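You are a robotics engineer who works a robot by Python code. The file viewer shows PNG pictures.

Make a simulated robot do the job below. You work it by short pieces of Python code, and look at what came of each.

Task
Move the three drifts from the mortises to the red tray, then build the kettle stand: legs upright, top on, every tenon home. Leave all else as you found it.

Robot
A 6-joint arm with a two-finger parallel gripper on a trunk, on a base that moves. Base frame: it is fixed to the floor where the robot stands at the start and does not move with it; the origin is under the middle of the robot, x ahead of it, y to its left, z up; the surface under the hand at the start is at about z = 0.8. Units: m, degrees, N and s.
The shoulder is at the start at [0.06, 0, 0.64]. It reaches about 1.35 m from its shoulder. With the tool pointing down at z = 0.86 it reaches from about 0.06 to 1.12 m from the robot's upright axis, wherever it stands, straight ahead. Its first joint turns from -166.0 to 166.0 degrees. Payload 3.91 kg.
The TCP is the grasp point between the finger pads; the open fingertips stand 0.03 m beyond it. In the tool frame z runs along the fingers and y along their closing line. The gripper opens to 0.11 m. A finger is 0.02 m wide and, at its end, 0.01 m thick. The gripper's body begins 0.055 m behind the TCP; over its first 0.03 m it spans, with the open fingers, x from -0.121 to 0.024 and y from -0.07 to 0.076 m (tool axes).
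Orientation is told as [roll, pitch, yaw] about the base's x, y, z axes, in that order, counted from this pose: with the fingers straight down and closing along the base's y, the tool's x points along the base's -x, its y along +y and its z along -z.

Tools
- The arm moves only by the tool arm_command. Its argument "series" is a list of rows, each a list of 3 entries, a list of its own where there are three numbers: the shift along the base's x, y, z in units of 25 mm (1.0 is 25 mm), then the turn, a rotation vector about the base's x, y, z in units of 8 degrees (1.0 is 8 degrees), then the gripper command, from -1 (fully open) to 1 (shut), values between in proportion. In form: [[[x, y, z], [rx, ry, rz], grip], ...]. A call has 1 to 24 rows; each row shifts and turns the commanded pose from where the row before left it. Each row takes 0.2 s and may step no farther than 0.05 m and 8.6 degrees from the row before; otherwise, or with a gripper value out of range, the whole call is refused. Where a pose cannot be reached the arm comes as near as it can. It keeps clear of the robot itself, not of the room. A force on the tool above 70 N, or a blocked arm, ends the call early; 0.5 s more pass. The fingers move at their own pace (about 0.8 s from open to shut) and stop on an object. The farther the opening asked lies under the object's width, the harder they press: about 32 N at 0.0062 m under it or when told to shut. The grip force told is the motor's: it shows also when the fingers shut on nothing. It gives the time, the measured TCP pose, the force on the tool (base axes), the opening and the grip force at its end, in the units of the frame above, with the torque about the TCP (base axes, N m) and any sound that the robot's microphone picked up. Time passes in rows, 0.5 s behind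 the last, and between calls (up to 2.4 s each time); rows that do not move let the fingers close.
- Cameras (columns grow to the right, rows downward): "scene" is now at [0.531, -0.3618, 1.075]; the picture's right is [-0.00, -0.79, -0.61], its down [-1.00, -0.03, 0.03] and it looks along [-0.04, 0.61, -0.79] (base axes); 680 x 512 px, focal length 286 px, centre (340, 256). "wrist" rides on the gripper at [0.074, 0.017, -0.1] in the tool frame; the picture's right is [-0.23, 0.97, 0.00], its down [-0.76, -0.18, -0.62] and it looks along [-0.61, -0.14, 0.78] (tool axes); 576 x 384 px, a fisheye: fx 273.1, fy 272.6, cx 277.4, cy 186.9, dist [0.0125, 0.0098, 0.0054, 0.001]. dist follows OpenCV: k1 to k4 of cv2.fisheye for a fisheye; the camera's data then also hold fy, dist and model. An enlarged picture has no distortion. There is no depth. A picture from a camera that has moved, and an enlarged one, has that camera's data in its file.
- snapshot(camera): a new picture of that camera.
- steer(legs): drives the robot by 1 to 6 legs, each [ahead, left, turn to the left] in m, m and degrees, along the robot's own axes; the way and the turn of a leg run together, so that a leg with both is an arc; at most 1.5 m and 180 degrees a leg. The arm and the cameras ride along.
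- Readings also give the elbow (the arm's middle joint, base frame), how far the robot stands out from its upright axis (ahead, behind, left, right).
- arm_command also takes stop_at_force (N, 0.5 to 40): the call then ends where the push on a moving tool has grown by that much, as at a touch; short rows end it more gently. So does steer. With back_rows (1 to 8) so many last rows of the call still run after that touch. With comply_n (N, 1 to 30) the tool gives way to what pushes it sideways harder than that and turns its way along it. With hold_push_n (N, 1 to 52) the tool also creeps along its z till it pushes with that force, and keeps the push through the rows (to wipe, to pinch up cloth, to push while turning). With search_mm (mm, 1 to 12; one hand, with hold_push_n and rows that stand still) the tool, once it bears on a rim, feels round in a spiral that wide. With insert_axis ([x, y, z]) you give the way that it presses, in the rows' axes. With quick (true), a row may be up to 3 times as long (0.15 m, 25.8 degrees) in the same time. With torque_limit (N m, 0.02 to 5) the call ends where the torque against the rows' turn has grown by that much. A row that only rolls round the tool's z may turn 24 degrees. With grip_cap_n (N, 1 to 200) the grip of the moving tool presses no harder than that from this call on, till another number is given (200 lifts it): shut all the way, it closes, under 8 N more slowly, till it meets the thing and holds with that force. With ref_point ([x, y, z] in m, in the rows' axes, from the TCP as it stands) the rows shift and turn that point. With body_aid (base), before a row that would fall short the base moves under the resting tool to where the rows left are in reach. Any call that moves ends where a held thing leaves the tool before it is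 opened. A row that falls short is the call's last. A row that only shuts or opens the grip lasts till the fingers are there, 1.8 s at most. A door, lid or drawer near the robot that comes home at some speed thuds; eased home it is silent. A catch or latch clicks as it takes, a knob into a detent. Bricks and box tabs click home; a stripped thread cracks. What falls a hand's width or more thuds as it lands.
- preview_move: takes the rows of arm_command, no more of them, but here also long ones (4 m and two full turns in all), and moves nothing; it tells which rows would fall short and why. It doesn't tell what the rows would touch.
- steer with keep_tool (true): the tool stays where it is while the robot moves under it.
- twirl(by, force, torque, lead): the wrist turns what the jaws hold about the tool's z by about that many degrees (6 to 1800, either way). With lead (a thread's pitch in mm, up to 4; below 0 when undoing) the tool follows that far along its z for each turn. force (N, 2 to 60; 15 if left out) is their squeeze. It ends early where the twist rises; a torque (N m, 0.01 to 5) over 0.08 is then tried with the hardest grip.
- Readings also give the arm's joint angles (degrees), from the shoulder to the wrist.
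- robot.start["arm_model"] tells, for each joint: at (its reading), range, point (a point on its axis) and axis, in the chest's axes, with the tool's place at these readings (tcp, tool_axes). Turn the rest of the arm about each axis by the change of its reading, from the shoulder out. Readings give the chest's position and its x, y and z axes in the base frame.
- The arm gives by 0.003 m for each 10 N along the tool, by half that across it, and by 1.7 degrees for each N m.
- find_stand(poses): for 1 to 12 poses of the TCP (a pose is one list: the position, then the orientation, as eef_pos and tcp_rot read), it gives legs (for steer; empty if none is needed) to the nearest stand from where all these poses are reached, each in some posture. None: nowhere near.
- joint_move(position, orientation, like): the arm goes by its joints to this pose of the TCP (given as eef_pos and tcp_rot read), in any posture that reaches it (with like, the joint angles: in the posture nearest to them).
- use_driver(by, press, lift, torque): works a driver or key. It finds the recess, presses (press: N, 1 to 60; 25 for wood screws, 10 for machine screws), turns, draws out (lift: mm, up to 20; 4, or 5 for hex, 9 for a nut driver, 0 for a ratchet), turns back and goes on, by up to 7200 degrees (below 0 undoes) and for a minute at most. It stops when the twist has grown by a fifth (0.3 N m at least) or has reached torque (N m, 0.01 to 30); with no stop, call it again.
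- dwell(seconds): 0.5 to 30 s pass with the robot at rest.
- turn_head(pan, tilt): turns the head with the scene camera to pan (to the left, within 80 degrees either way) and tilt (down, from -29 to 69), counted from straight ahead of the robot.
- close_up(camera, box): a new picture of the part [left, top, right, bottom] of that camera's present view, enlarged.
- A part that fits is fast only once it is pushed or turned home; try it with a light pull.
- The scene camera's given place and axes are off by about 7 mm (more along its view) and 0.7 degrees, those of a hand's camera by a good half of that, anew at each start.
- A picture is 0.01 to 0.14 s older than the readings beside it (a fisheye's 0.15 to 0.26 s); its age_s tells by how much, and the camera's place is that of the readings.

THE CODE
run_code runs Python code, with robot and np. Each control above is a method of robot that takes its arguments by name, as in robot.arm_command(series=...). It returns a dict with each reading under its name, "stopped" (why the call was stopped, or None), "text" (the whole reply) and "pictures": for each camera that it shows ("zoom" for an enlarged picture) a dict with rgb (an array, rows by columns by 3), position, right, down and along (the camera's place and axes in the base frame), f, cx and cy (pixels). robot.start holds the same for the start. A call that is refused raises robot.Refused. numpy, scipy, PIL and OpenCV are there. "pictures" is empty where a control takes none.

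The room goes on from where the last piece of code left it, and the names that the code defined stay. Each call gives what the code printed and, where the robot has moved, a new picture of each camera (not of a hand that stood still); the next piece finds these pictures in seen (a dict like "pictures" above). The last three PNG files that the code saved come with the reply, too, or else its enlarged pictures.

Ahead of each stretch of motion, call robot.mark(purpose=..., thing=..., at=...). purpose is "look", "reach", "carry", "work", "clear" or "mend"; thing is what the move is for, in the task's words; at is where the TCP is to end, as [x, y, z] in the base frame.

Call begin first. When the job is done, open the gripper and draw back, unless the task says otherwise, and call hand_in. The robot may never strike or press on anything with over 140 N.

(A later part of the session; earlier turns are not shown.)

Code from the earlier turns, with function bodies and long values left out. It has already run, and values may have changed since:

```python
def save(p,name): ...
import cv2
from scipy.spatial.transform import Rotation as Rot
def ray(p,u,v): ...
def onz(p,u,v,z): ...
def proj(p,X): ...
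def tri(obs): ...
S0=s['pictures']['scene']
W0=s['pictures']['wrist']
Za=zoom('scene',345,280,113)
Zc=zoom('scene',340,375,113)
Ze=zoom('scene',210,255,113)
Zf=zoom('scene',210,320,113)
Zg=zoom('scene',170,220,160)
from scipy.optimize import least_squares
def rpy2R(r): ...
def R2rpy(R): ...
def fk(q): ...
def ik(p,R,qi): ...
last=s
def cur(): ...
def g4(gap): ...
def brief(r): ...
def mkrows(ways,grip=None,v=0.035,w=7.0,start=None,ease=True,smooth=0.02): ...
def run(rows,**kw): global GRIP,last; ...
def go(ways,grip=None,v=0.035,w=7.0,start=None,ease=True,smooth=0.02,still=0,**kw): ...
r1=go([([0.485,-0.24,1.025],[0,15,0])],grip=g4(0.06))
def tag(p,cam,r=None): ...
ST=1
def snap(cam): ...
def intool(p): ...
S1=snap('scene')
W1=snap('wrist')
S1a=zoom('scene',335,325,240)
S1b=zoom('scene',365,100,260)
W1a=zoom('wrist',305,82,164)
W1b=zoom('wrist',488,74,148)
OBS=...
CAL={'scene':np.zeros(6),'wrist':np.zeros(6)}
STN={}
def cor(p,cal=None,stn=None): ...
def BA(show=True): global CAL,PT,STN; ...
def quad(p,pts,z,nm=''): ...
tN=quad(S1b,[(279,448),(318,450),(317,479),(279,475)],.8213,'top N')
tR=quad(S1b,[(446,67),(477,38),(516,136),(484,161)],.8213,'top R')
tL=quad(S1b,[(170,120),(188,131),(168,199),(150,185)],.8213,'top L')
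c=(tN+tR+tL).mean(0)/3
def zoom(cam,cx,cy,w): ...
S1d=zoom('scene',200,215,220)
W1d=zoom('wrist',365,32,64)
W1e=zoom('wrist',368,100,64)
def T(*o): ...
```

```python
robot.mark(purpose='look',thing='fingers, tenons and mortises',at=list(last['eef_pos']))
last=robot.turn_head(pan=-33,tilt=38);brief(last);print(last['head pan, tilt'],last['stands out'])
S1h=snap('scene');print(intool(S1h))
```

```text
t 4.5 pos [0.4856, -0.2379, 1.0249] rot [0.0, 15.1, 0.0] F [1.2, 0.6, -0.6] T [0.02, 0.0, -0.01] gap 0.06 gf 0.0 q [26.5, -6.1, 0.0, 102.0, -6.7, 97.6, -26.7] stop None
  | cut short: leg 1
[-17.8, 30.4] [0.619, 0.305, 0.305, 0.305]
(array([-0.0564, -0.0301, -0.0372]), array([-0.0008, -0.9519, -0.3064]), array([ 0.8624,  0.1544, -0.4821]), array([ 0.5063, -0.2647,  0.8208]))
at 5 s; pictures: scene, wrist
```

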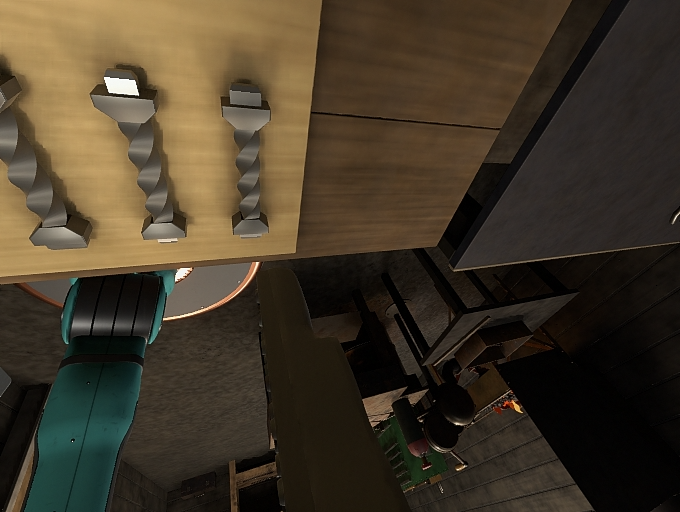

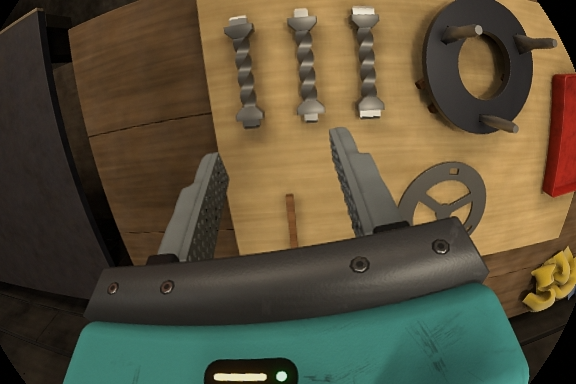

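```python
print(last['text'])
W1n=snap('wrist')
print(W1n['position'],W1['position'],W1n['along'],W1['along'])
def gray(p): return cv2.cvtColor(np.asarray(p['rgb']).astype(np.uint8),cv2.COLOR_RGB2GRAY).astype(np.float32)
print(cv2.phaseCorrelate(gray(W1)[0:130,200:400],gray(W1n)[0:130,200:400]))
W1dn=zoom('wrist',365,32,64)
print(cv2.phaseCorrelate(gray(W1d),gray(W1dn)))
S1i=zoom('scene',150,155,280)
```

```text
time_s: 4.5
eef_pos: [0.4856, -0.2379, 1.0249]
tcp_rot: [0.0, 15.1, 0.0]
contact_force: [1.2, 0.6, -0.6]
wrist_torque: [0.02, 0.0, -0.01]
finger_gap: 0.06
grasp_force: 0.0
joint angles: [26.5, -6.1, 0.0, 102.0, -6.7, 97.6, -26.7]
elbow: [0.0439, 0.009, 1.2354]
robot x, y, heading: [-0.0036, 0.0025, 0.0]
stands out: [0.619, 0.305, 0.305, 0.305]
chest position: [0.0612, 0.0, 0.6393]
chest axes: [[1.0, 0.0, -0.0023], [0.0, 1.0, 0.0007], [0.0023, -0.0007, 1.0]]
head pan, tilt: [-17.8, 30.4]
cut short: leg 1
[ 0.4402 -0.2211  1.1403] [ 0.4402 -0.221   1.1403] [ 0.3801 -0.1414 -0.9141] [ 0.3803 -0.1414 -0.914 ]
((-0.5473420331722565, 1.1461993632613598), 0.9884128033673322)
((-5.4089701883886505, 7.5433096087086255), 0.7682687549127473)
at 5 s; pictures: 031_zoom.png, 032_zoom.png
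```

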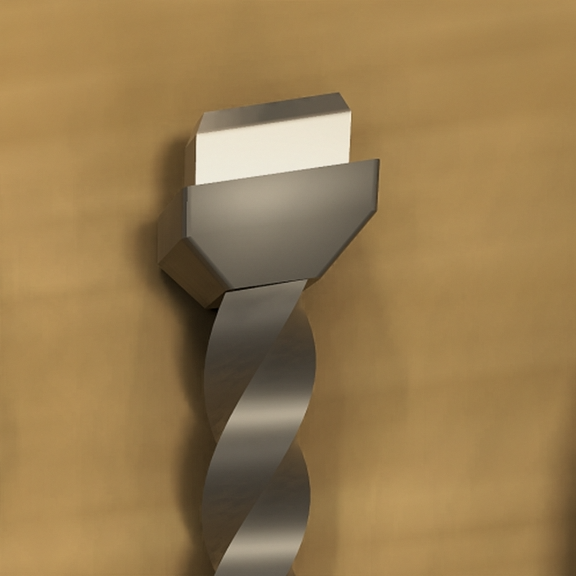

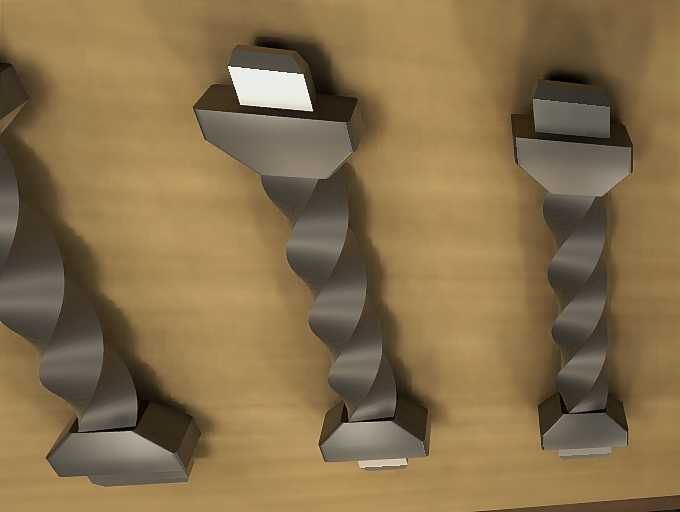

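```python
S1h['st']=S1i['st']=W1dn['st']=W1n['st']=2
robot.mark(purpose='look',thing='fingers, tenons and mortises',at=list(last['eef_pos']))
last=robot.turn_head(pan=0,tilt=22);brief(last);print(last['head pan, tilt'],last['stands out'])
ST=3
S3=snap('scene');print(intool(S3))
W3=snap('wrist');print(cv2.phaseCorrelate(gray(W1)[0:130,200:400],gray(W3)[0:130,200:400]))
```

```text
t 5.8 pos [0.4856, -0.2379, 1.0249] rot [0.0, 15.1, 0.0] F [0.1, -0.7, 0.3] T [0.01, -0.02, -0.02] gap 0.06 gf 0.1 q [26.5, -6.1, 0.0, 102.0, -6.7, 97.6, -26.7] stop None
[0.0, 22.1] [0.622, 0.305, 0.305, 0.305]
(array([-0.0707, -0.0002, -0.0294]), array([-0.0008, -1.    ,  0.0003]), array([ 0.9264, -0.0009, -0.3766]), array([0.3766, 0.    , 0.9264]))
((-0.5293873381037315, 1.1628935419073798), 1.0004529190063476)
at 6 s; pictures: scene, wrist
```

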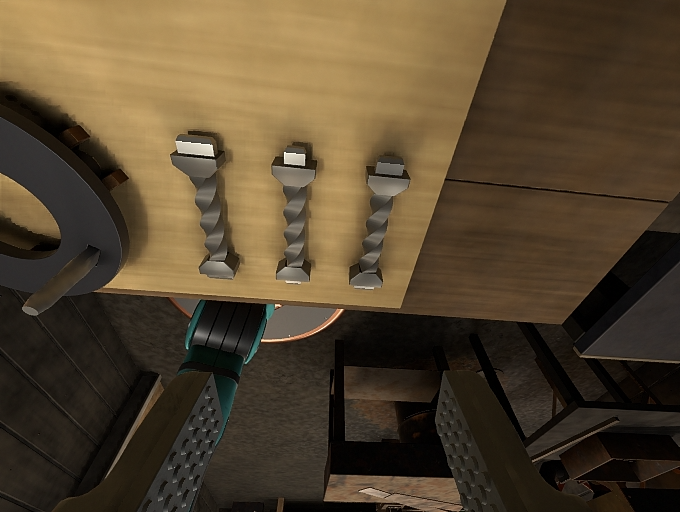

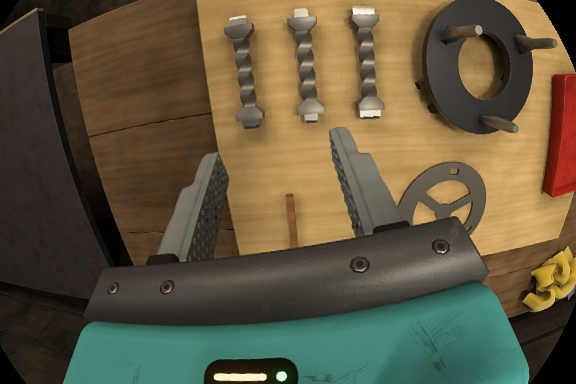

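```python
S3a=zoom('scene',292,212,260); S3b=zoom('scene',195,410,130); S3c=zoom('scene',470,410,130)
```

```text
at 6 s; pictures: 037_zoom.png, 038_zoom.png, 039_zoom.png
```

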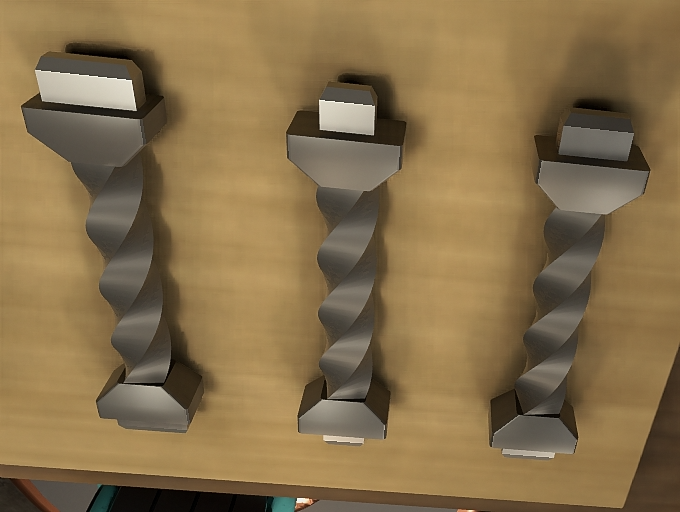

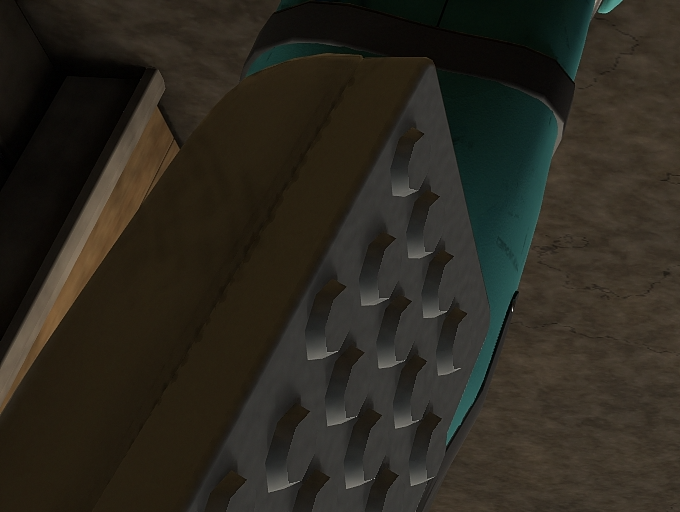

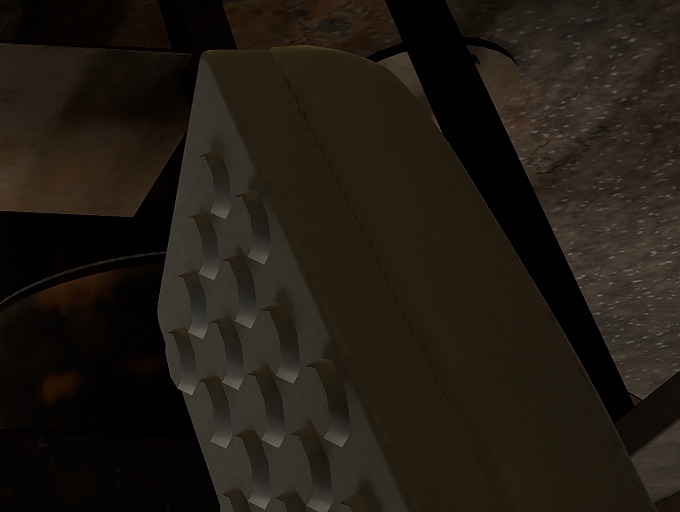

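```python
W3a=zoom('wrist',305,82,164); W3b=zoom('wrist',205,185,90); W3c=zoom('wrist',350,160,90)
```

```text
at 6 s; pictures: 040_zoom.png, 041_zoom.png, 042_zoom.png
```

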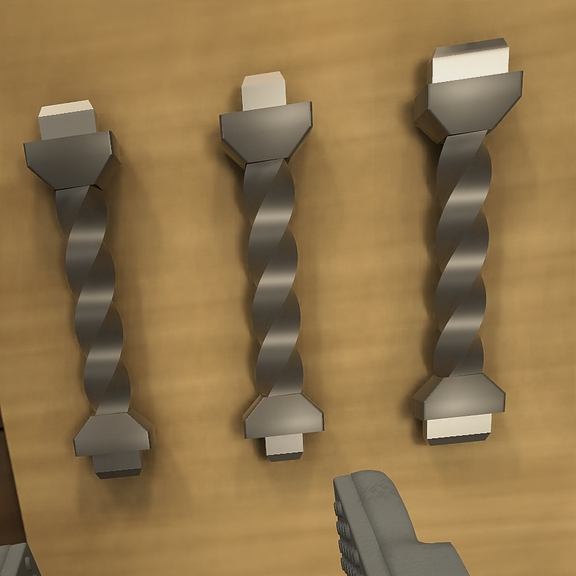

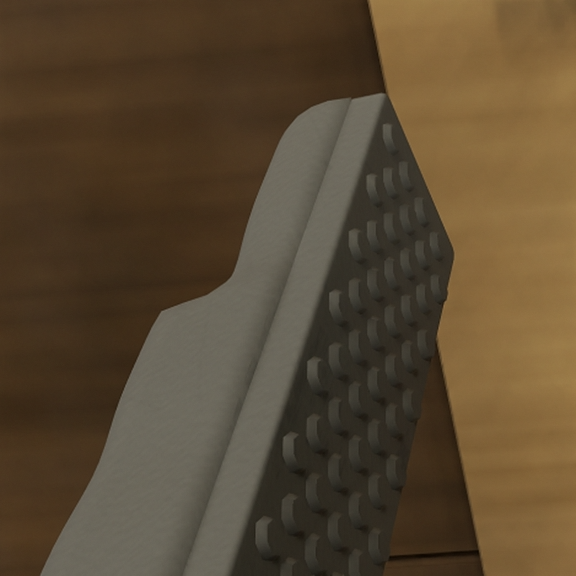

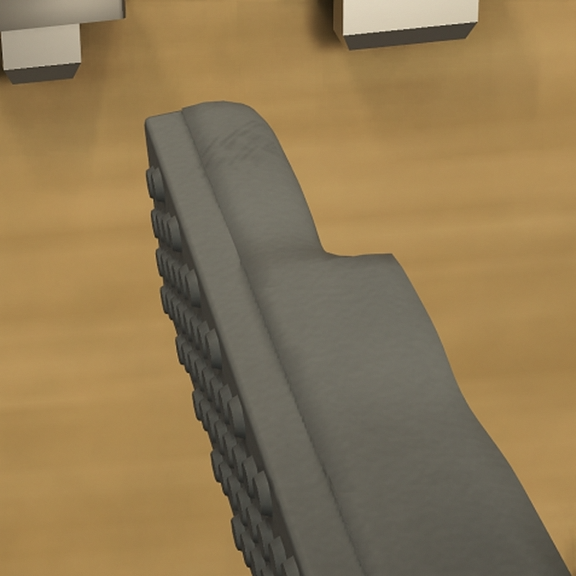

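```python
S1h['st']=S1i['st']=W1dn['st']=W1n['st']=3
def add(p,**kw):
    for k,v in kw.items(): OBS.setdefault(k,[]).append((p,)+tuple(v))
add(S3a,**{'l1f+':(36,69),'l1f-':(132,80),'l2f+':(319,99),'l2f-':(376,106),'l3f+':(562,126),'l3f-':(634,134),'l1c+':(100,417),'l1c-':(187,427),'l2c+':(301,433),'l2c-':(385,439),'l3c+':(493,447),'l3c-':(574,454)})
add(S1i,**{'l2f+':(229,65),'l2f-':(305,73),'l3f+':(533,98),'l3f-':(611,107),'l1c+':(59,476),'l1c-':(181,471),'l2c+':(326,461),'l2c-':(424,458),'l3c+':(543,449),'l3c-':(627,446)})
add(W3a,**{'l1f+':(491,434),'l1f-':(428,440),'l2f+':(302,452.5),'l2f-':(266,456),'l3f+':(141,468),'l3f-':(94,473),'l1c+':(522,71),'l1c-':(429,85),'l2c+':(310,102),'l2c-':(221,115),'l3c+':(109,132),'l3c-':(25,144)})
add(S3,dC=(30,310))
FOB=[(S3b,432,58,-1,1),(S3b,490,322,1,1),(W3c,145,119,1,1),(S3c,202,51,-1,-1),(S3c,157,316,1,-1),(W3b,385,93,1,-1),(W3b,455,252,-1,-1)]
LEVEL=[['tn++','tn+-','tn--','tn-+','tw1','tw2','tw3','tw4'],['dA','dB','dC'],['l1f+','l1f-','l2f+','l2f-','l3f+','l3f-'],['l1c+','l1c-','l2c+','l2c-','l3c+','l3c-']]
def BA(show=True):
    global CAL,STN,PT,FING
    names=[n for n in OBS if len(OBS[n])>1]; sts=sorted({o[0]['st'] for n in names for o in OBS[n]})
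    x0=np.r_[np.zeros(12+6*len(sts)),np.concatenate([tri(OBS[n])[0] for n in names]),.01,.0305,.03]
    def un(x): return {'scene':x[:6],'wrist':x[6:12]},{t:x[12+6*i:18+6*i] for i,t in enumerate(sts)},x[12+6*len(sts):-3].reshape(-1,3)
    def f(x):
        cal,stn,X=un(x);cache={};res=[]
        for n,Xi in zip(names,X):
            for p,u,v in OBS[n]:
                if id(p) not in cache: cache[id(p)]=cor(p,cal,stn)
                res.append(proj(cache[id(p)],Xi)[0]-(u,v))
        for p,u,v,a,b in FOB: res.append((proj(cor(p,cal,{}),p['tp']+p['tR']@(x[-3:]*[a,b,1]))[0]-(u,v))/4)
        res.append((x[-3:]-[.01,.0305,.03])/[.001,.0007,.001])
        res+=[cal['scene']/np.r_[[.006]*3,[.012]*3],cal['wrist']/np.r_[[.004]*3,[.007]*3]]
        res+=[stn[t]/np.r_[[.0008]*3,[.002]*3] for t in sts]
        for L in LEVEL:
            z=np.array([X[names.index(n)][2] for n in L if n in names]);res.append((z-z.mean())/.0005)
        return np.concatenate(res)
    r=least_squares(f,x0,x_scale=1e-3,loss='soft_l1',f_scale=1.5,max_nfev=25)
    CAL,STN,X=un(r.x);PT=dict(zip(names,X));FING=r.x[-3:]
    C=np.linalg.inv(r.jac.T@r.jac);sd=np.sqrt(np.diag(C))
    print('rms',np.sqrt(np.mean(r.fun**2)));print(CAL,sd[:12]);print(STN);print('finger',FING)
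    i=0
    for k,n in enumerate(names):
        m=2*len(OBS[n]); 
        if show: print(n,PT[n],sd[12+6*len(sts)+3*k:][:3],np.abs(r.fun[i:i+m]).max().round(1))
        i+=m
    print(r.fun[i:i+14])
BA()
```

```text
rms 0.8635465334558756
{'scene': array([ 0.0032,  0.0044,  0.0018,  0.001 , -0.0013,  0.0069]), 'wrist': array([-0.0015, -0.0019, -0.001 ,  0.0071,  0.0095,  0.0074])} [0.0002 0.0005 0.0004 0.0018 0.0019 0.0008 0.0004 0.0006 0.0005 0.0026 0.0018 0.0015]
{0: array([-0.0002,  0.0003, -0.0007,  0.0004,  0.0003, -0.0001]), 1: array([ 0.0006, -0.0006,  0.0004, -0.0004,  0.0001,  0.0005]), 3: array([-0.0003,  0.0003,  0.0003, -0.0009, -0.0003, -0.0001])}
finger [0.0094 0.0305 0.029 ]
tn++ [ 0.6025 -0.0141  0.821 ] [0.001  0.0015 0.0016] 2.9
tn+- [ 0.5991 -0.0303  0.821 ] [0.001  0.0015 0.0016] 1.9
tn-- [ 0.5898 -0.0286  0.8214] [0.001  0.0015 0.0016] 2.1
tn-+ [ 0.5935 -0.0127  0.8212] [0.001  0.0015 0.0016] 1.7
tw1 [0.6374 0.012  0.8209] [0.0011 0.0017 0.0017] 0.8
tw2 [ 0.6194 -0.0689  0.8211] [0.001  0.0013 0.0016] 1.0
tw3 [0.6512 0.0162 0.8209] [0.0012 0.0017 0.0017] 0.9
tw4 [ 0.6298 -0.0787  0.8212] [0.001  0.0013 0.0016] 1.4
dA [0.5188 0.0085 0.9078] [0.0008 0.0016 0.0012] 2.2
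dB [0.4282 0.0759 0.9078] [0.001  0.0019 0.0013] 0.7
dC [ 0.4156 -0.0365  0.9077] [0.0009 0.0013 0.0012] 0.8
l1f+ [ 0.5016 -0.128   0.8305] [0.0008 0.001  0.0015] 1.3
l1f- [ 0.4989 -0.1526  0.8305] [0.0007 0.0009 0.0015] 1.3
l2f+ [ 0.4932 -0.202   0.8303] [0.0007 0.0008 0.0015] 1.6
l2f- [ 0.4915 -0.217   0.8304] [0.0007 0.0007 0.0015] 0.9
l3f+ [ 0.4853 -0.2687  0.83  ] [0.0007 0.0007 0.0015] 1.9
l3f- [ 0.4833 -0.2886  0.8303] [0.0007 0.0006 0.0015] 1.1
l1c+ [ 0.3849 -0.1116  0.8353] [0.0009 0.0011 0.0015] 5.4
l1c- [ 0.3816 -0.142   0.8356] [0.0009 0.001  0.0015] 2.9
l2c+ [ 0.3773 -0.1813  0.8356] [0.0009 0.0009 0.0015] 1.0
l2c- [ 0.3737 -0.2115  0.8356] [0.0009 0.0008 0.0015] 2.1
l3c+ [ 0.3695 -0.2503  0.8356] [0.0009 0.0007 0.0015] 2.5
l3c- [ 0.3659 -0.2806  0.8355] [0.0009 0.0007 0.0015] 3.7
[ 0.0935 -0.0365  0.353  -0.1265  2.3968 -0.7299  0.3998  0.0656  0.5252 -0.0722  2.7358  0.1035  2.0006  0.2019]
at 6 s; pictures: none, as the robot has not moved
```

```python
RD=rpy2R([0,42,0])
def dgrasp(n): return np.r_[PT[n][:2],0.894]-0.017*RD[:,2]
gA=dgrasp('dA');print(gA)
robot.mark(purpose='reach',thing='first drift',at=gA.tolist())
r=go([([0.56,-0.06,0.985],[0,37,0]),(gA-0.06*RD[:,2],RD)],grip=g4(0.04))
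ST=4;S4=snap('scene');W4=snap('wrist');print(intool(W4)[0])
print(proj(cor(S4),[PT[n] for n in ('dA','dB','dC')]),proj(cor(W4),[PT[n] for n in ('dA','dB','dC')]))
S4a=zoom('scene',340,230,400); W4a=zoom('wrist',290,110,220)
```

```text
[0.5302 0.0085 0.9066]
t 8.2 pos [0.5699, 0.0078, 0.9514] rot [0.0, 41.9, 0.2] F [0.6, -0.7, 0.0] T [0.05, 0.03, 0.02] gap 0.0404 gf 0.0 q [-0.7, 5.9, 0.0, 101.3, 0.4, 114.5, 0.5] stop None
  | joints allow a turn about the tool's z of: [130.0, -130.0]
[ 0.0723  0.0173 -0.0993]
[[331.1945 338.9063]
 [238.2882 362.4262]
 [396.2934 363.4045]] [[274.1478 111.4493]
 [340.1222  -9.1849]
 [198.6833  11.9006]]
at 8 s; pictures: scene, wrist, 046_zoom.png, 047_zoom.png
```

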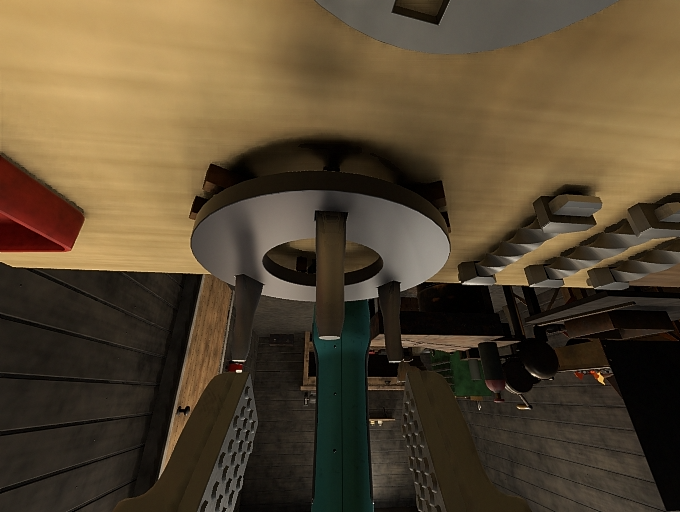

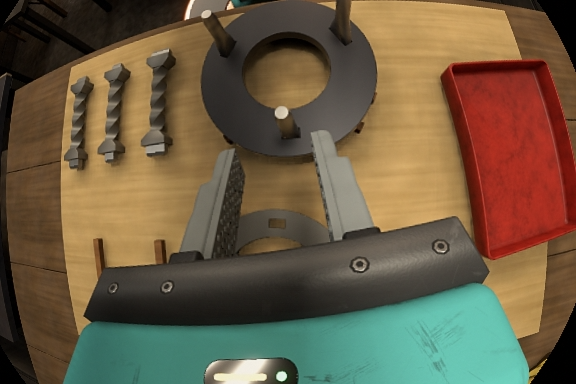

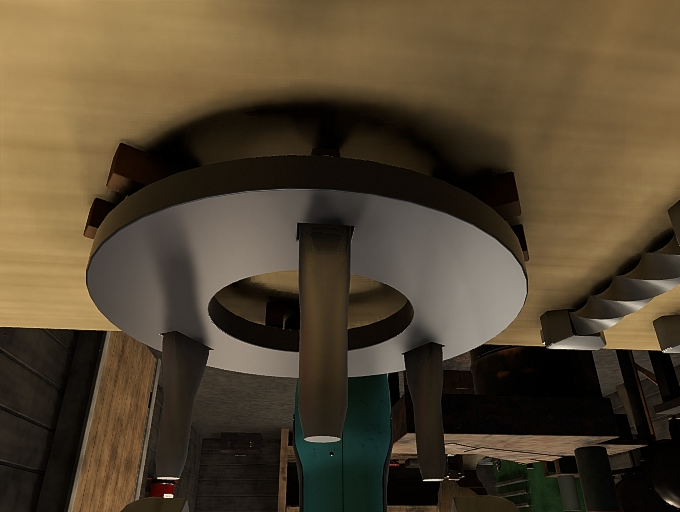

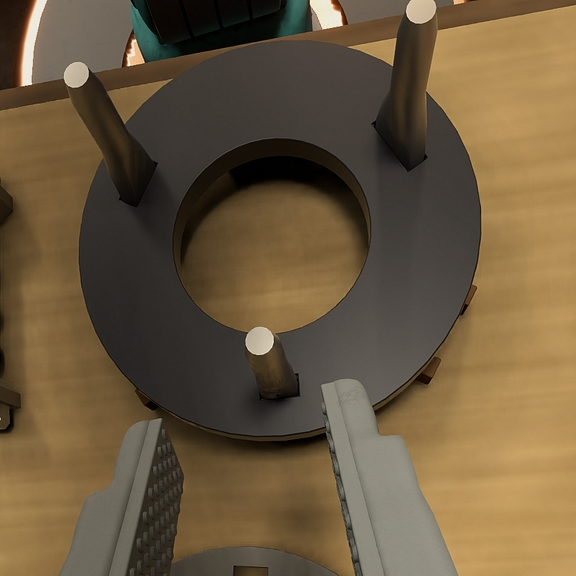

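```python
print(proj(cor(W4a),[PT[n] for n in ('dA','dB','dC')]),proj(cor(S4a),[PT[n] for n in ('dA','dB','dC')]))
o,d=ray(W4a,260,341);print(proj(W4,o+d))
add(W4a,dA=(260,341),dB=(421,10),dC=(76.5,75));add(S4a,dA=(322,439),dB=(167,478),dC=(434,480))
add(W4a,**{'mA++':(299,396),'mA+-':(260,400),'mA-+':(298,373),'mBi-':(372,123),'mBi+':(410,171),'mBo+':(428,156),'mCi-':(158,163),'mCi+':(136,207),'mCo+':(119,198),'tn--':(234,566),'tn-+':(268,567)})
add(S4a,**{'mA++':(297,223),'mA+-':(354,226),'mBi-':(214,349),'mBi+':(177,332),'mBo+':(159,333),'mCi-':(402,353),'mCi+':(431,342),'mCo+':(446,345)})
add(S1a,**{'mA+-':(318,79),'mA++':(282,73),'mBi+':(214,252),'mBi-':(243,306),'mCi+':(455,348),'mCo+':(476,366)})
add(Zf,**{'mBi+':(322,125),'mBi-':(345,222),'mCi+':(588,251),'mCo+':(609,282)})
add(W1b,**{'mBi+':(340,410),'mBi-':(334,376)})
LEVEL.append(['mA++','mA+-','mBi-','mBi+','mBo+','mCi-','mCi+','mCo+'])
BA()
W4b=zoom('wrist',120,110,130);W4c=zoom('wrist',500,155,220)
```

```text
[[243.4748 338.3384]
 [410.1009  -0.8796]
 [ 55.7573  65.7857]] [[325.0294 441.1523]
 [167.0757 481.1395]
 [435.7067 482.8027]]
[[281.9265 112.648 ]]
rms 1.6301111630459917
{'scene': array([ 0.0027,  0.0029,  0.0019, -0.0044,  0.0048,  0.0087]), 'wrist': array([-0.0021, -0.0024, -0.0025,  0.0067,  0.0061,  0.0036])} [0.0002 0.0004 0.0003 0.0018 0.0019 0.0008 0.0004 0.0005 0.0005 0.0024 0.0017 0.0014]
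{0: array([-0.0003, -0.0008, -0.0006,  0.0027,  0.0008,  0.0004]), 1: array([ 0.0007,  0.0005, -0.0001,  0.    ,  0.0005,  0.0008]), 3: array([-0.0002,  0.0007,  0.0007,  0.0007,  0.0005,  0.0004]), 4: array([-0.0001, -0.0005,  0.    , -0.0007, -0.0002, -0.0017])}
finger [0.0096 0.031  0.0303]
tn++ [ 0.6024 -0.012   0.8171] [0.0007 0.001  0.0011] 2.8
tn+- [ 0.599  -0.0282  0.8172] [0.0007 0.0009 0.0011] 1.4
tn-- [ 0.5896 -0.0261  0.8172] [0.0007 0.0009 0.0011] 2.8
tn-+ [ 0.5932 -0.0102  0.8171] [0.0007 0.0009 0.0011] 4.0
tw1 [0.6375 0.0144 0.8171] [0.0008 0.001  0.0011] 0.4
tw2 [ 0.6197 -0.0671  0.8173] [0.0007 0.0008 0.0011] 0.8
tw3 [0.6514 0.0185 0.8171] [0.0008 0.0011 0.0011] 1.2
tw4 [ 0.6302 -0.077   0.8174] [0.0007 0.0008 0.0011] 1.6
dA [0.5184 0.0097 0.906 ] [0.0006 0.0009 0.0008] 6.4
dB [0.4269 0.0778 0.9057] [0.0008 0.001  0.0008] 5.1
dC [ 0.4144 -0.0349  0.906 ] [0.0007 0.0008 0.0008] 6.9
l1f+ [ 0.5008 -0.1272  0.8279] [0.0006 0.0007 0.0009] 1.5
l1f- [ 0.4982 -0.1521  0.8279] [0.0006 0.0006 0.0009] 1.1
l2f+ [ 0.4925 -0.202   0.8278] [0.0006 0.0006 0.0009] 2.9
l2f- [ 0.4908 -0.2172  0.828 ] [0.0006 0.0006 0.0009] 1.9
l3f+ [ 0.4847 -0.2693  0.8277] [0.0006 0.0006 0.001 ] 2.5
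l3f- [ 0.4827 -0.2894  0.828 ] [0.0006 0.0006 0.001 ] 2.3
l1c+ [ 0.3829 -0.1111  0.8332] [0.0008 0.0007 0.001 ] 5.3
l1c- [ 0.3797 -0.1418  0.8337] [0.0008 0.0007 0.0009] 2.7
l2c+ [ 0.3754 -0.1814  0.8339] [0.0008 0.0007 0.0009] 1.6
l2c- [ 0.3719 -0.212   0.834 ] [0.0008 0.0006 0.0009] 3.1
l3c+ [ 0.3677 -0.2511  0.834 ] [0.0008 0.0006 0.001 ] 2.9
l3c- [ 0.3641 -0.2817  0.834 ] [0.0008 0.0007 0.001 ] 4.1
mA++ [0.5235 0.017  0.8462] [0.0007 0.0009 0.0009] 5.5
mA+- [0.5219 0.0007 0.8462] [0.0007 0.0009 0.0009] 6.0
mBi- [0.4164 0.0684 0.8452] [0.0008 0.0011 0.0009] 7.0
mBi+ [0.4407 0.0784 0.8455] [0.0008 0.0012 0.001 ] 6.2
mBo+ [0.4368 0.087  0.8454] [0.001  0.0014 0.001 ] 4.7
mCi- [ 0.4096 -0.0237  0.8457] [0.001  0.0014 0.001 ] 7.4
mCi+ [ 0.4259 -0.038   0.8457] [0.0007 0.0008 0.0009] 5.7
mCo+ [ 0.4201 -0.0451  0.8454] [0.0008 0.0008 0.0009] 5.7
[ 0.4013  0.851   0.8647  0.7223  5.4394 -0.6633  0.9702 -0.3466  0.8245 -0.7002  5.7704 -0.3762  4.8232 -0.1007]
at 8 s; pictures: 049_zoom.png, 050_zoom.png
```

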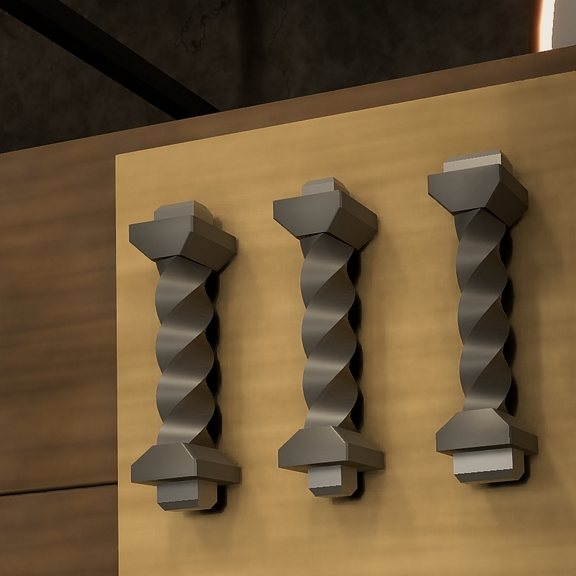

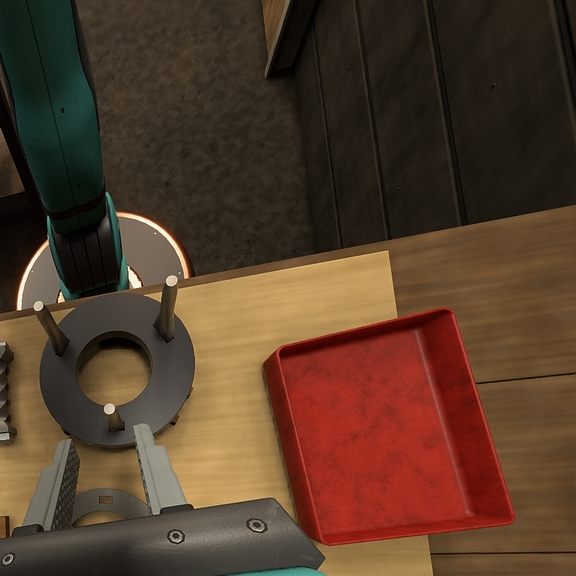

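```python
def RC(p): return np.stack([p['right'],p['down'],p['along']],1)
for S,W in ((S0,W0),(S1,W1),(S3,W3),(S4,W4)):
    print(RC(W).T@(S['position']-W['position']),np.degrees(Rot.from_matrix(RC(W).T@RC(S)).as_rotvec()),S['head'],intool(S)[0],intool(W)[0])
add(W4b,**{'l1f+':(512,471),'l1f-':(453,476),'l2f+':(341,485),'l2f-':(308,488),'l3f+':(198,501),'l3f-':(157,504),'l1c+':(503,164),'l1c-':(428,176),'l2c+':(340,191),'l2c-':(273,201),'l3c+':(191,215),'l3c-':(129,225)})
def ckey(p): return 'wrist' if p['cam']=='wrist' else 'scene%d'%round(p['head'][0]/10)
def cor(p,cal=None,stn=None):
    cal=cal or CAL; c=cal[ckey(p)]; stn=stn if stn is not None else STN; d=stn.get(p['st'],np.zeros(6))
    Rc=RC(p)
    pos=p['position']+Rc@c[:3]; Rc=Rc@Rot.from_rotvec(c[3:6]).as_matrix()
    Rs=Rot.from_rotvec(d[3:]).as_matrix(); pos=p['tp']+Rs@(pos-p['tp'])+d[:3]; Rc=Rs@Rc
    q=dict(p);q['position']=pos;q['right'],q['down'],q['along']=Rc.T
    k=1+cal['f'][int(p['cam']=='wrist')];q['f']=p['f']*k
    if 'fy' in p:q['fy']=p['fy']*k
    return q
CK=['wrist','scene4','scene-2','scene0']
from scipy.sparse import lil_matrix
def BA(show=True,sh=(.001,.005),sf=.01,ss=(.001,.003),wf=4):
    global CAL,STN,PT,FING
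    names=[n for n in OBS if len(OBS[n])>1]; sts=sorted({o[0]['st'] for n in names for o in OBS[n]})
    pics={}
    for k,n in enumerate(names):
        for p,u,v in OBS[n]: pics.setdefault(id(p),[p,[],[]]);pics[id(p)][1].append(k);pics[id(p)][2].append((u,v))
    n0=26+6*len(sts)
    x0=np.r_[np.zeros(n0),np.concatenate([tri(OBS[n])[0] for n in names]),.01,.0305,.03]
    def un(x):
        cal={k:x[6*i:6*i+6] for i,k in enumerate(CK)};cal['f']=x[24:26]
        return cal,{t:x[26+6*i:32+6*i] for i,t in enumerate(sts)},x[n0:-3].reshape(-1,3)
    def f(x,parts=False):
        cal,stn,X=un(x);res=[]
        for p,I,U in pics.values(): res.append((proj(cor(p,cal,stn),X[I])-U).ravel())
        res.append(np.concatenate([(proj(cor(p,cal,{}),p['tp']+p['tR']@(x[-3:]*[a,b,1]))[0]-(u,v))/wf for p,u,v,a,b in FOB]))
        if parts: return res
        res.append((x[-3:]-[.01,.0305,.03])/[.001,.0007,.001])
        res+=[cal['scene0']/np.r_[[.006]*3,[.012]*3],cal['wrist']/np.r_[[.004]*3,[.007]*3],cal['f']/sf]
        res+=[(cal[k]-cal['scene0'])/np.repeat(sh,3) for k in ('scene4','scene-2')]
        res+=[stn[t]/np.repeat(ss,3) for t in sts]
        for L in LEVEL:
            z=np.array([X[names.index(n)][2] for n in L if n in names]);res.append((z-z.mean())/.0005)
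        return np.concatenate(res)
    r=least_squares(f,x0,x_scale=1e-3,max_nfev=25)
    CAL,STN,X=un(r.x);PT=dict(zip(names,X));FING=r.x[-3:]
    C=np.linalg.inv(r.jac.T@r.jac);sd=np.sqrt(np.diag(C))
    print('rms',np.sqrt(np.mean(r.fun**2)));print(CAL);print(STN);print('finger',FING)
    parts=f(r.x,True);print([(v[0]['cam'][0],v[0]['st'],float(np.sqrt(np.mean(e**2)).round(1))) for v,e in zip(pics.values(),parts)]);print(parts[-1])
    if show:
        for k,n in enumerate(names): print(n,PT[n],sd[n0+3*k:][:3])
BA(False,sf=1e-5);BA(False,sh=(1e-5,1e-5));BA(False,wf=1000);BA()
```

```text
[0.0831 0.0995 0.1392] [ 61.0653 -65.5293 155.7061] [37.9, 2.6] [-0.1056  0.0615 -0.0511] [ 0.0735  0.0178 -0.0981]
[0.0831 0.0987 0.1397] [ 61.1103 -65.3943 155.6679] [37.9, 2.6] [-0.1048  0.0606 -0.0515] [ 0.0739  0.0169 -0.0996]
[0.0162 0.0698 0.1449] [  2.8098 -84.1654 144.2104] [0.0, 22.1] [-0.0707 -0.0002 -0.0294] [ 0.0739  0.0169 -0.0996]
[0.0157 0.0696 0.1442] [  2.8197 -84.3209 144.2005] [0.0, 22.1] [-0.0717 -0.0001 -0.0297] [ 0.0723  0.0173 -0.0993]
rms 1.4678230613936132
{'wrist': array([-0.002 , -0.0018, -0.0047,  0.0088,  0.0062,  0.0029]), 'scene4': array([ 0.002 ,  0.0036,  0.0012, -0.0074,  0.0026,  0.0089]), 'scene-2': array([ 0.003 ,  0.0028,  0.0011, -0.0096,  0.0031,  0.0066]), 'scene0': array([ 0.003 ,  0.0017,  0.0018, -0.0111, -0.0009,  0.01  ]), 'f': array([ 0., -0.])}
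{0: array([ 0.0003, -0.001 , -0.0013,  0.0035,  0.0018, -0.0009]), 1: array([ 0.0009,  0.0006, -0.0013,  0.0015,  0.0029, -0.0012]), 3: array([-0.0009,  0.0007,  0.0008,  0.0012, -0.0016,  0.002 ]), 4: array([-0.0003, -0.0002,  0.0018, -0.0071, -0.0005, -0.0014])}
finger [0.0097 0.0314 0.0307]
[('s', 1, 0.8), ('s', 0, 0.5), ('w', 1, 0.7), ('w', 0, 1.4), ('w', 4, 2.5), ('s', 0, 0.7), ('s', 1, 1.0), ('w', 1, 1.6), ('w', 0, 2.3), ('s', 4, 3.0), ('s', 0, 0.6), ('s', 3, 1.5), ('s', 0, 0.9), ('s', 1, 1.4), ('w', 1, 0.7), ('s', 3, 1.6), ('w', 3, 1.9), ('w', 4, 0.9), ('s', 3, 0.9), ('s', 0, 0.7), ('s', 0, 1.2), ('s', 0, 0.8)]
[ 1.1014  0.8244  2.0837  0.5334  4.6358 -1.2461  2.8815 -0.0725  2.5609 -0.334   5.6885 -1.1588  4.7087 -0.7661]
rms 1.5271699404996346
{'wrist': array([-0.0013, -0.0021, -0.0033,  0.0065,  0.002 ,  0.0011]), 'scene4': array([ 0.0023,  0.0022,  0.0014, -0.0075,  0.0063,  0.0097]), 'scene-2': array([ 0.0023,  0.0022,  0.0014, -0.0075,  0.0063,  0.0097]), 'scene0': array([ 0.0023,  0.0022,  0.0014, -0.0075,  0.0063,  0.0097]), 'f': array([ 0.0024, -0.0037])}
{0: array([-0.0004, -0.0014, -0.0008,  0.0055, -0.0001,  0.0004]), 1: array([ 0.0007,  0.0007, -0.0008,  0.0028,  0.0015,  0.0001]), 3: array([-0.0001,  0.0008,  0.0007,  0.0026,  0.0015,  0.0009]), 4: array([-0.0002, -0.    ,  0.0009, -0.0061, -0.0001, -0.0019])}
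finger [0.0097 0.0313 0.0304]
[('s', 1, 0.8), ('s', 0, 0.4), ('w', 1, 0.8), ('w', 0, 1.5), ('w', 4, 2.6), ('s', 0, 0.9), ('s', 1, 1.2), ('w', 1, 1.8), ('w', 0, 2.5), ('s', 4, 3.3), ('s', 0, 0.7), ('s', 3, 1.0), ('s', 0, 0.8), ('s', 1, 1.4), ('w', 1, 0.8), ('s', 3, 1.4), ('w', 3, 1.9), ('w', 4, 0.9), ('s', 3, 1.4), ('s', 0, 0.7), ('s', 0, 1.2), ('s', 0, 0.9)]
[ 1.4654  1.2973  1.9824  1.1432  5.0312 -1.4571  2.7953 -0.4061  2.4427 -0.8106  5.3221 -1.392   4.4451 -1.0246]
rms 1.2712161547277119
{'wrist': array([-0.0018, -0.0027, -0.0077,  0.0089,  0.0075,  0.0093]), 'scene4': array([-0.0011,  0.006 ,  0.0006, -0.0033,  0.0012,  0.0104]), 'scene-2': array([-0.0002,  0.0059,  0.0003, -0.0128,  0.0092,  0.0138]), 'scene0': array([-0.0015,  0.0043,  0.0018, -0.0115,  0.0081,  0.0175]), 'f': array([-0.0044, -0.0027])}
{0: array([-0.    , -0.0008, -0.0011,  0.0003,  0.0014, -0.0015]), 1: array([ 0.0008,  0.001 , -0.0014, -0.0008,  0.0017, -0.0007]), 3: array([-0.0007, -0.0002,  0.0013,  0.0054, -0.0019,  0.0016]), 4: array([-0.0001,  0.    ,  0.0012, -0.005 ,  0.    , -0.0001])}
finger [0.01   0.0305 0.03  ]
[('s', 1, 0.6), ('s', 0, 0.4), ('w', 1, 0.6), ('w', 0, 1.3), ('w', 4, 1.6), ('s', 0, 0.8), ('s', 1, 1.0), ('w', 1, 1.5), ('w', 0, 2.3), ('s', 4, 2.5), ('s', 0, 0.6), ('s', 3, 2.3), ('s', 0, 0.8), ('s', 1, 1.4), ('w', 1, 0.8), ('s', 3, 1.6), ('w', 3, 2.1), ('w', 4, 0.8), ('s', 3, 1.0), ('s', 0, 0.7), ('s', 0, 1.2), ('s', 0, 0.9)]
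[ 0.0931 -0.0384  0.0924 -0.0279 -0.0032  0.0138  0.0725 -0.0547  0.0654 -0.0447  0.0311  0.0112  0.0279  0.0128]
rms 1.4643414630836475
{'wrist': array([-0.0019, -0.0017, -0.0037,  0.0096,  0.006 ,  0.0027]), 'scene4': array([ 0.0021,  0.0038,  0.0007, -0.007 ,  0.0021,  0.0084]), 'scene-2': array([ 0.0031,  0.0028,  0.0009, -0.0098,  0.0024,  0.0067]), 'scene0': array([ 0.003 ,  0.0018,  0.0015, -0.0112, -0.0011,  0.01  ]), 'f': array([ 0.0028, -0.0041])}
{0: array([ 0.0003, -0.0012, -0.0012,  0.0036,  0.0022, -0.0012]), 1: array([ 0.001 ,  0.0007, -0.0013,  0.0012,  0.0033, -0.0011]), 3: array([-0.0009,  0.0007,  0.0008,  0.0013, -0.0017,  0.0018]), 4: array([-0.0004, -0.0002,  0.0016, -0.0066, -0.0012, -0.0014])}
finger [0.0097 0.0313 0.0305]
[('s', 1, 0.8), ('s', 0, 0.4), ('w', 1, 0.8), ('w', 0, 1.4), ('w', 4, 2.5), ('s', 0, 0.8), ('s', 1, 1.1), ('w', 1, 1.5), ('w', 0, 2.4), ('s', 4, 3.0), ('s', 0, 0.7), ('s', 3, 1.4), ('s', 0, 0.9), ('s', 1, 1.4), ('w', 1, 0.7), ('s', 3, 1.6), ('w', 3, 1.9), ('w', 4, 0.9), ('s', 3, 0.9), ('s', 0, 0.7), ('s', 0, 1.2), ('s', 0, 0.8)]
[ 1.2098  0.8224  2.1373  0.4969  4.8717 -1.2746  2.7174 -0.0448  2.4611 -0.3327  5.3918 -1.0713  4.4865 -0.5564]
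tn++ [ 0.6014 -0.0113  0.8178] [0.001  0.001  0.0012]
tn+- [ 0.5979 -0.0276  0.8181] [0.001  0.001  0.0012]
tn-- [ 0.5886 -0.0256  0.8183] [0.0009 0.0009 0.0012]
tn-+ [ 0.5921 -0.0098  0.8182] [0.001  0.0009 0.0012]
tw1 [0.6364 0.0149 0.8179] [0.0011 0.0011 0.0012]
tw2 [ 0.6185 -0.0666  0.8181] [0.001  0.0009 0.0012]
tw3 [0.6502 0.019  0.8179] [0.0011 0.0011 0.0012]
tw4 [ 0.629  -0.0765  0.8181] [0.001  0.0009 0.0012]
dA [0.5177 0.0101 0.9072] [0.0009 0.0009 0.001 ]
dB [0.4263 0.0782 0.9073] [0.001  0.0011 0.001 ]
dC [ 0.4137 -0.0344  0.9074] [0.0008 0.0008 0.001 ]
l1f+ [ 0.4999 -0.126   0.8279] [0.0008 0.0007 0.001 ]
l1f- [ 0.4972 -0.151   0.8279] [0.0008 0.0006 0.001 ]
l2f+ [ 0.4914 -0.201   0.8278] [0.0008 0.0006 0.001 ]
l2f- [ 0.4897 -0.2163  0.8279] [0.0008 0.0006 0.001 ]
l3f+ [ 0.4836 -0.2686  0.8274] [0.0008 0.0006 0.0011]
l3f- [ 0.4816 -0.2888  0.8277] [0.0008 0.0006 0.0011]
l1c+ [ 0.3812 -0.1094  0.833 ] [0.0009 0.0007 0.0011]
l1c- [ 0.3781 -0.1406  0.834 ] [0.0009 0.0007 0.0011]
l2c+ [ 0.3738 -0.1803  0.834 ] [0.0009 0.0007 0.0011]
l2c- [ 0.3703 -0.211   0.8342] [0.0009 0.0007 0.0011]
l3c+ [ 0.3661 -0.2503  0.8341] [0.0009 0.0007 0.0011]
l3c- [ 0.3625 -0.2811  0.834 ] [0.0009 0.0007 0.0011]
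mA++ [0.523  0.0173 0.8474] [0.0009 0.0009 0.0011]
mA+- [0.5215 0.0009 0.8476] [0.0009 0.0009 0.0011]
mBi- [0.4155 0.0685 0.8471] [0.0011 0.0011 0.0011]
mBi+ [0.4397 0.0789 0.8471] [0.0011 0.0011 0.0011]
mBo+ [0.4353 0.0875 0.8465] [0.0012 0.0011 0.0011]
mCi- [ 0.4078 -0.0248  0.8472] [0.0011 0.0009 0.0011]
mCi+ [ 0.425  -0.0374  0.8472] [0.0009 0.0008 0.0011]
mCo+ [ 0.4193 -0.0448  0.847 ] [0.0009 0.0008 0.0011]
at 8 s; pictures: none, as the robot has not moved
```

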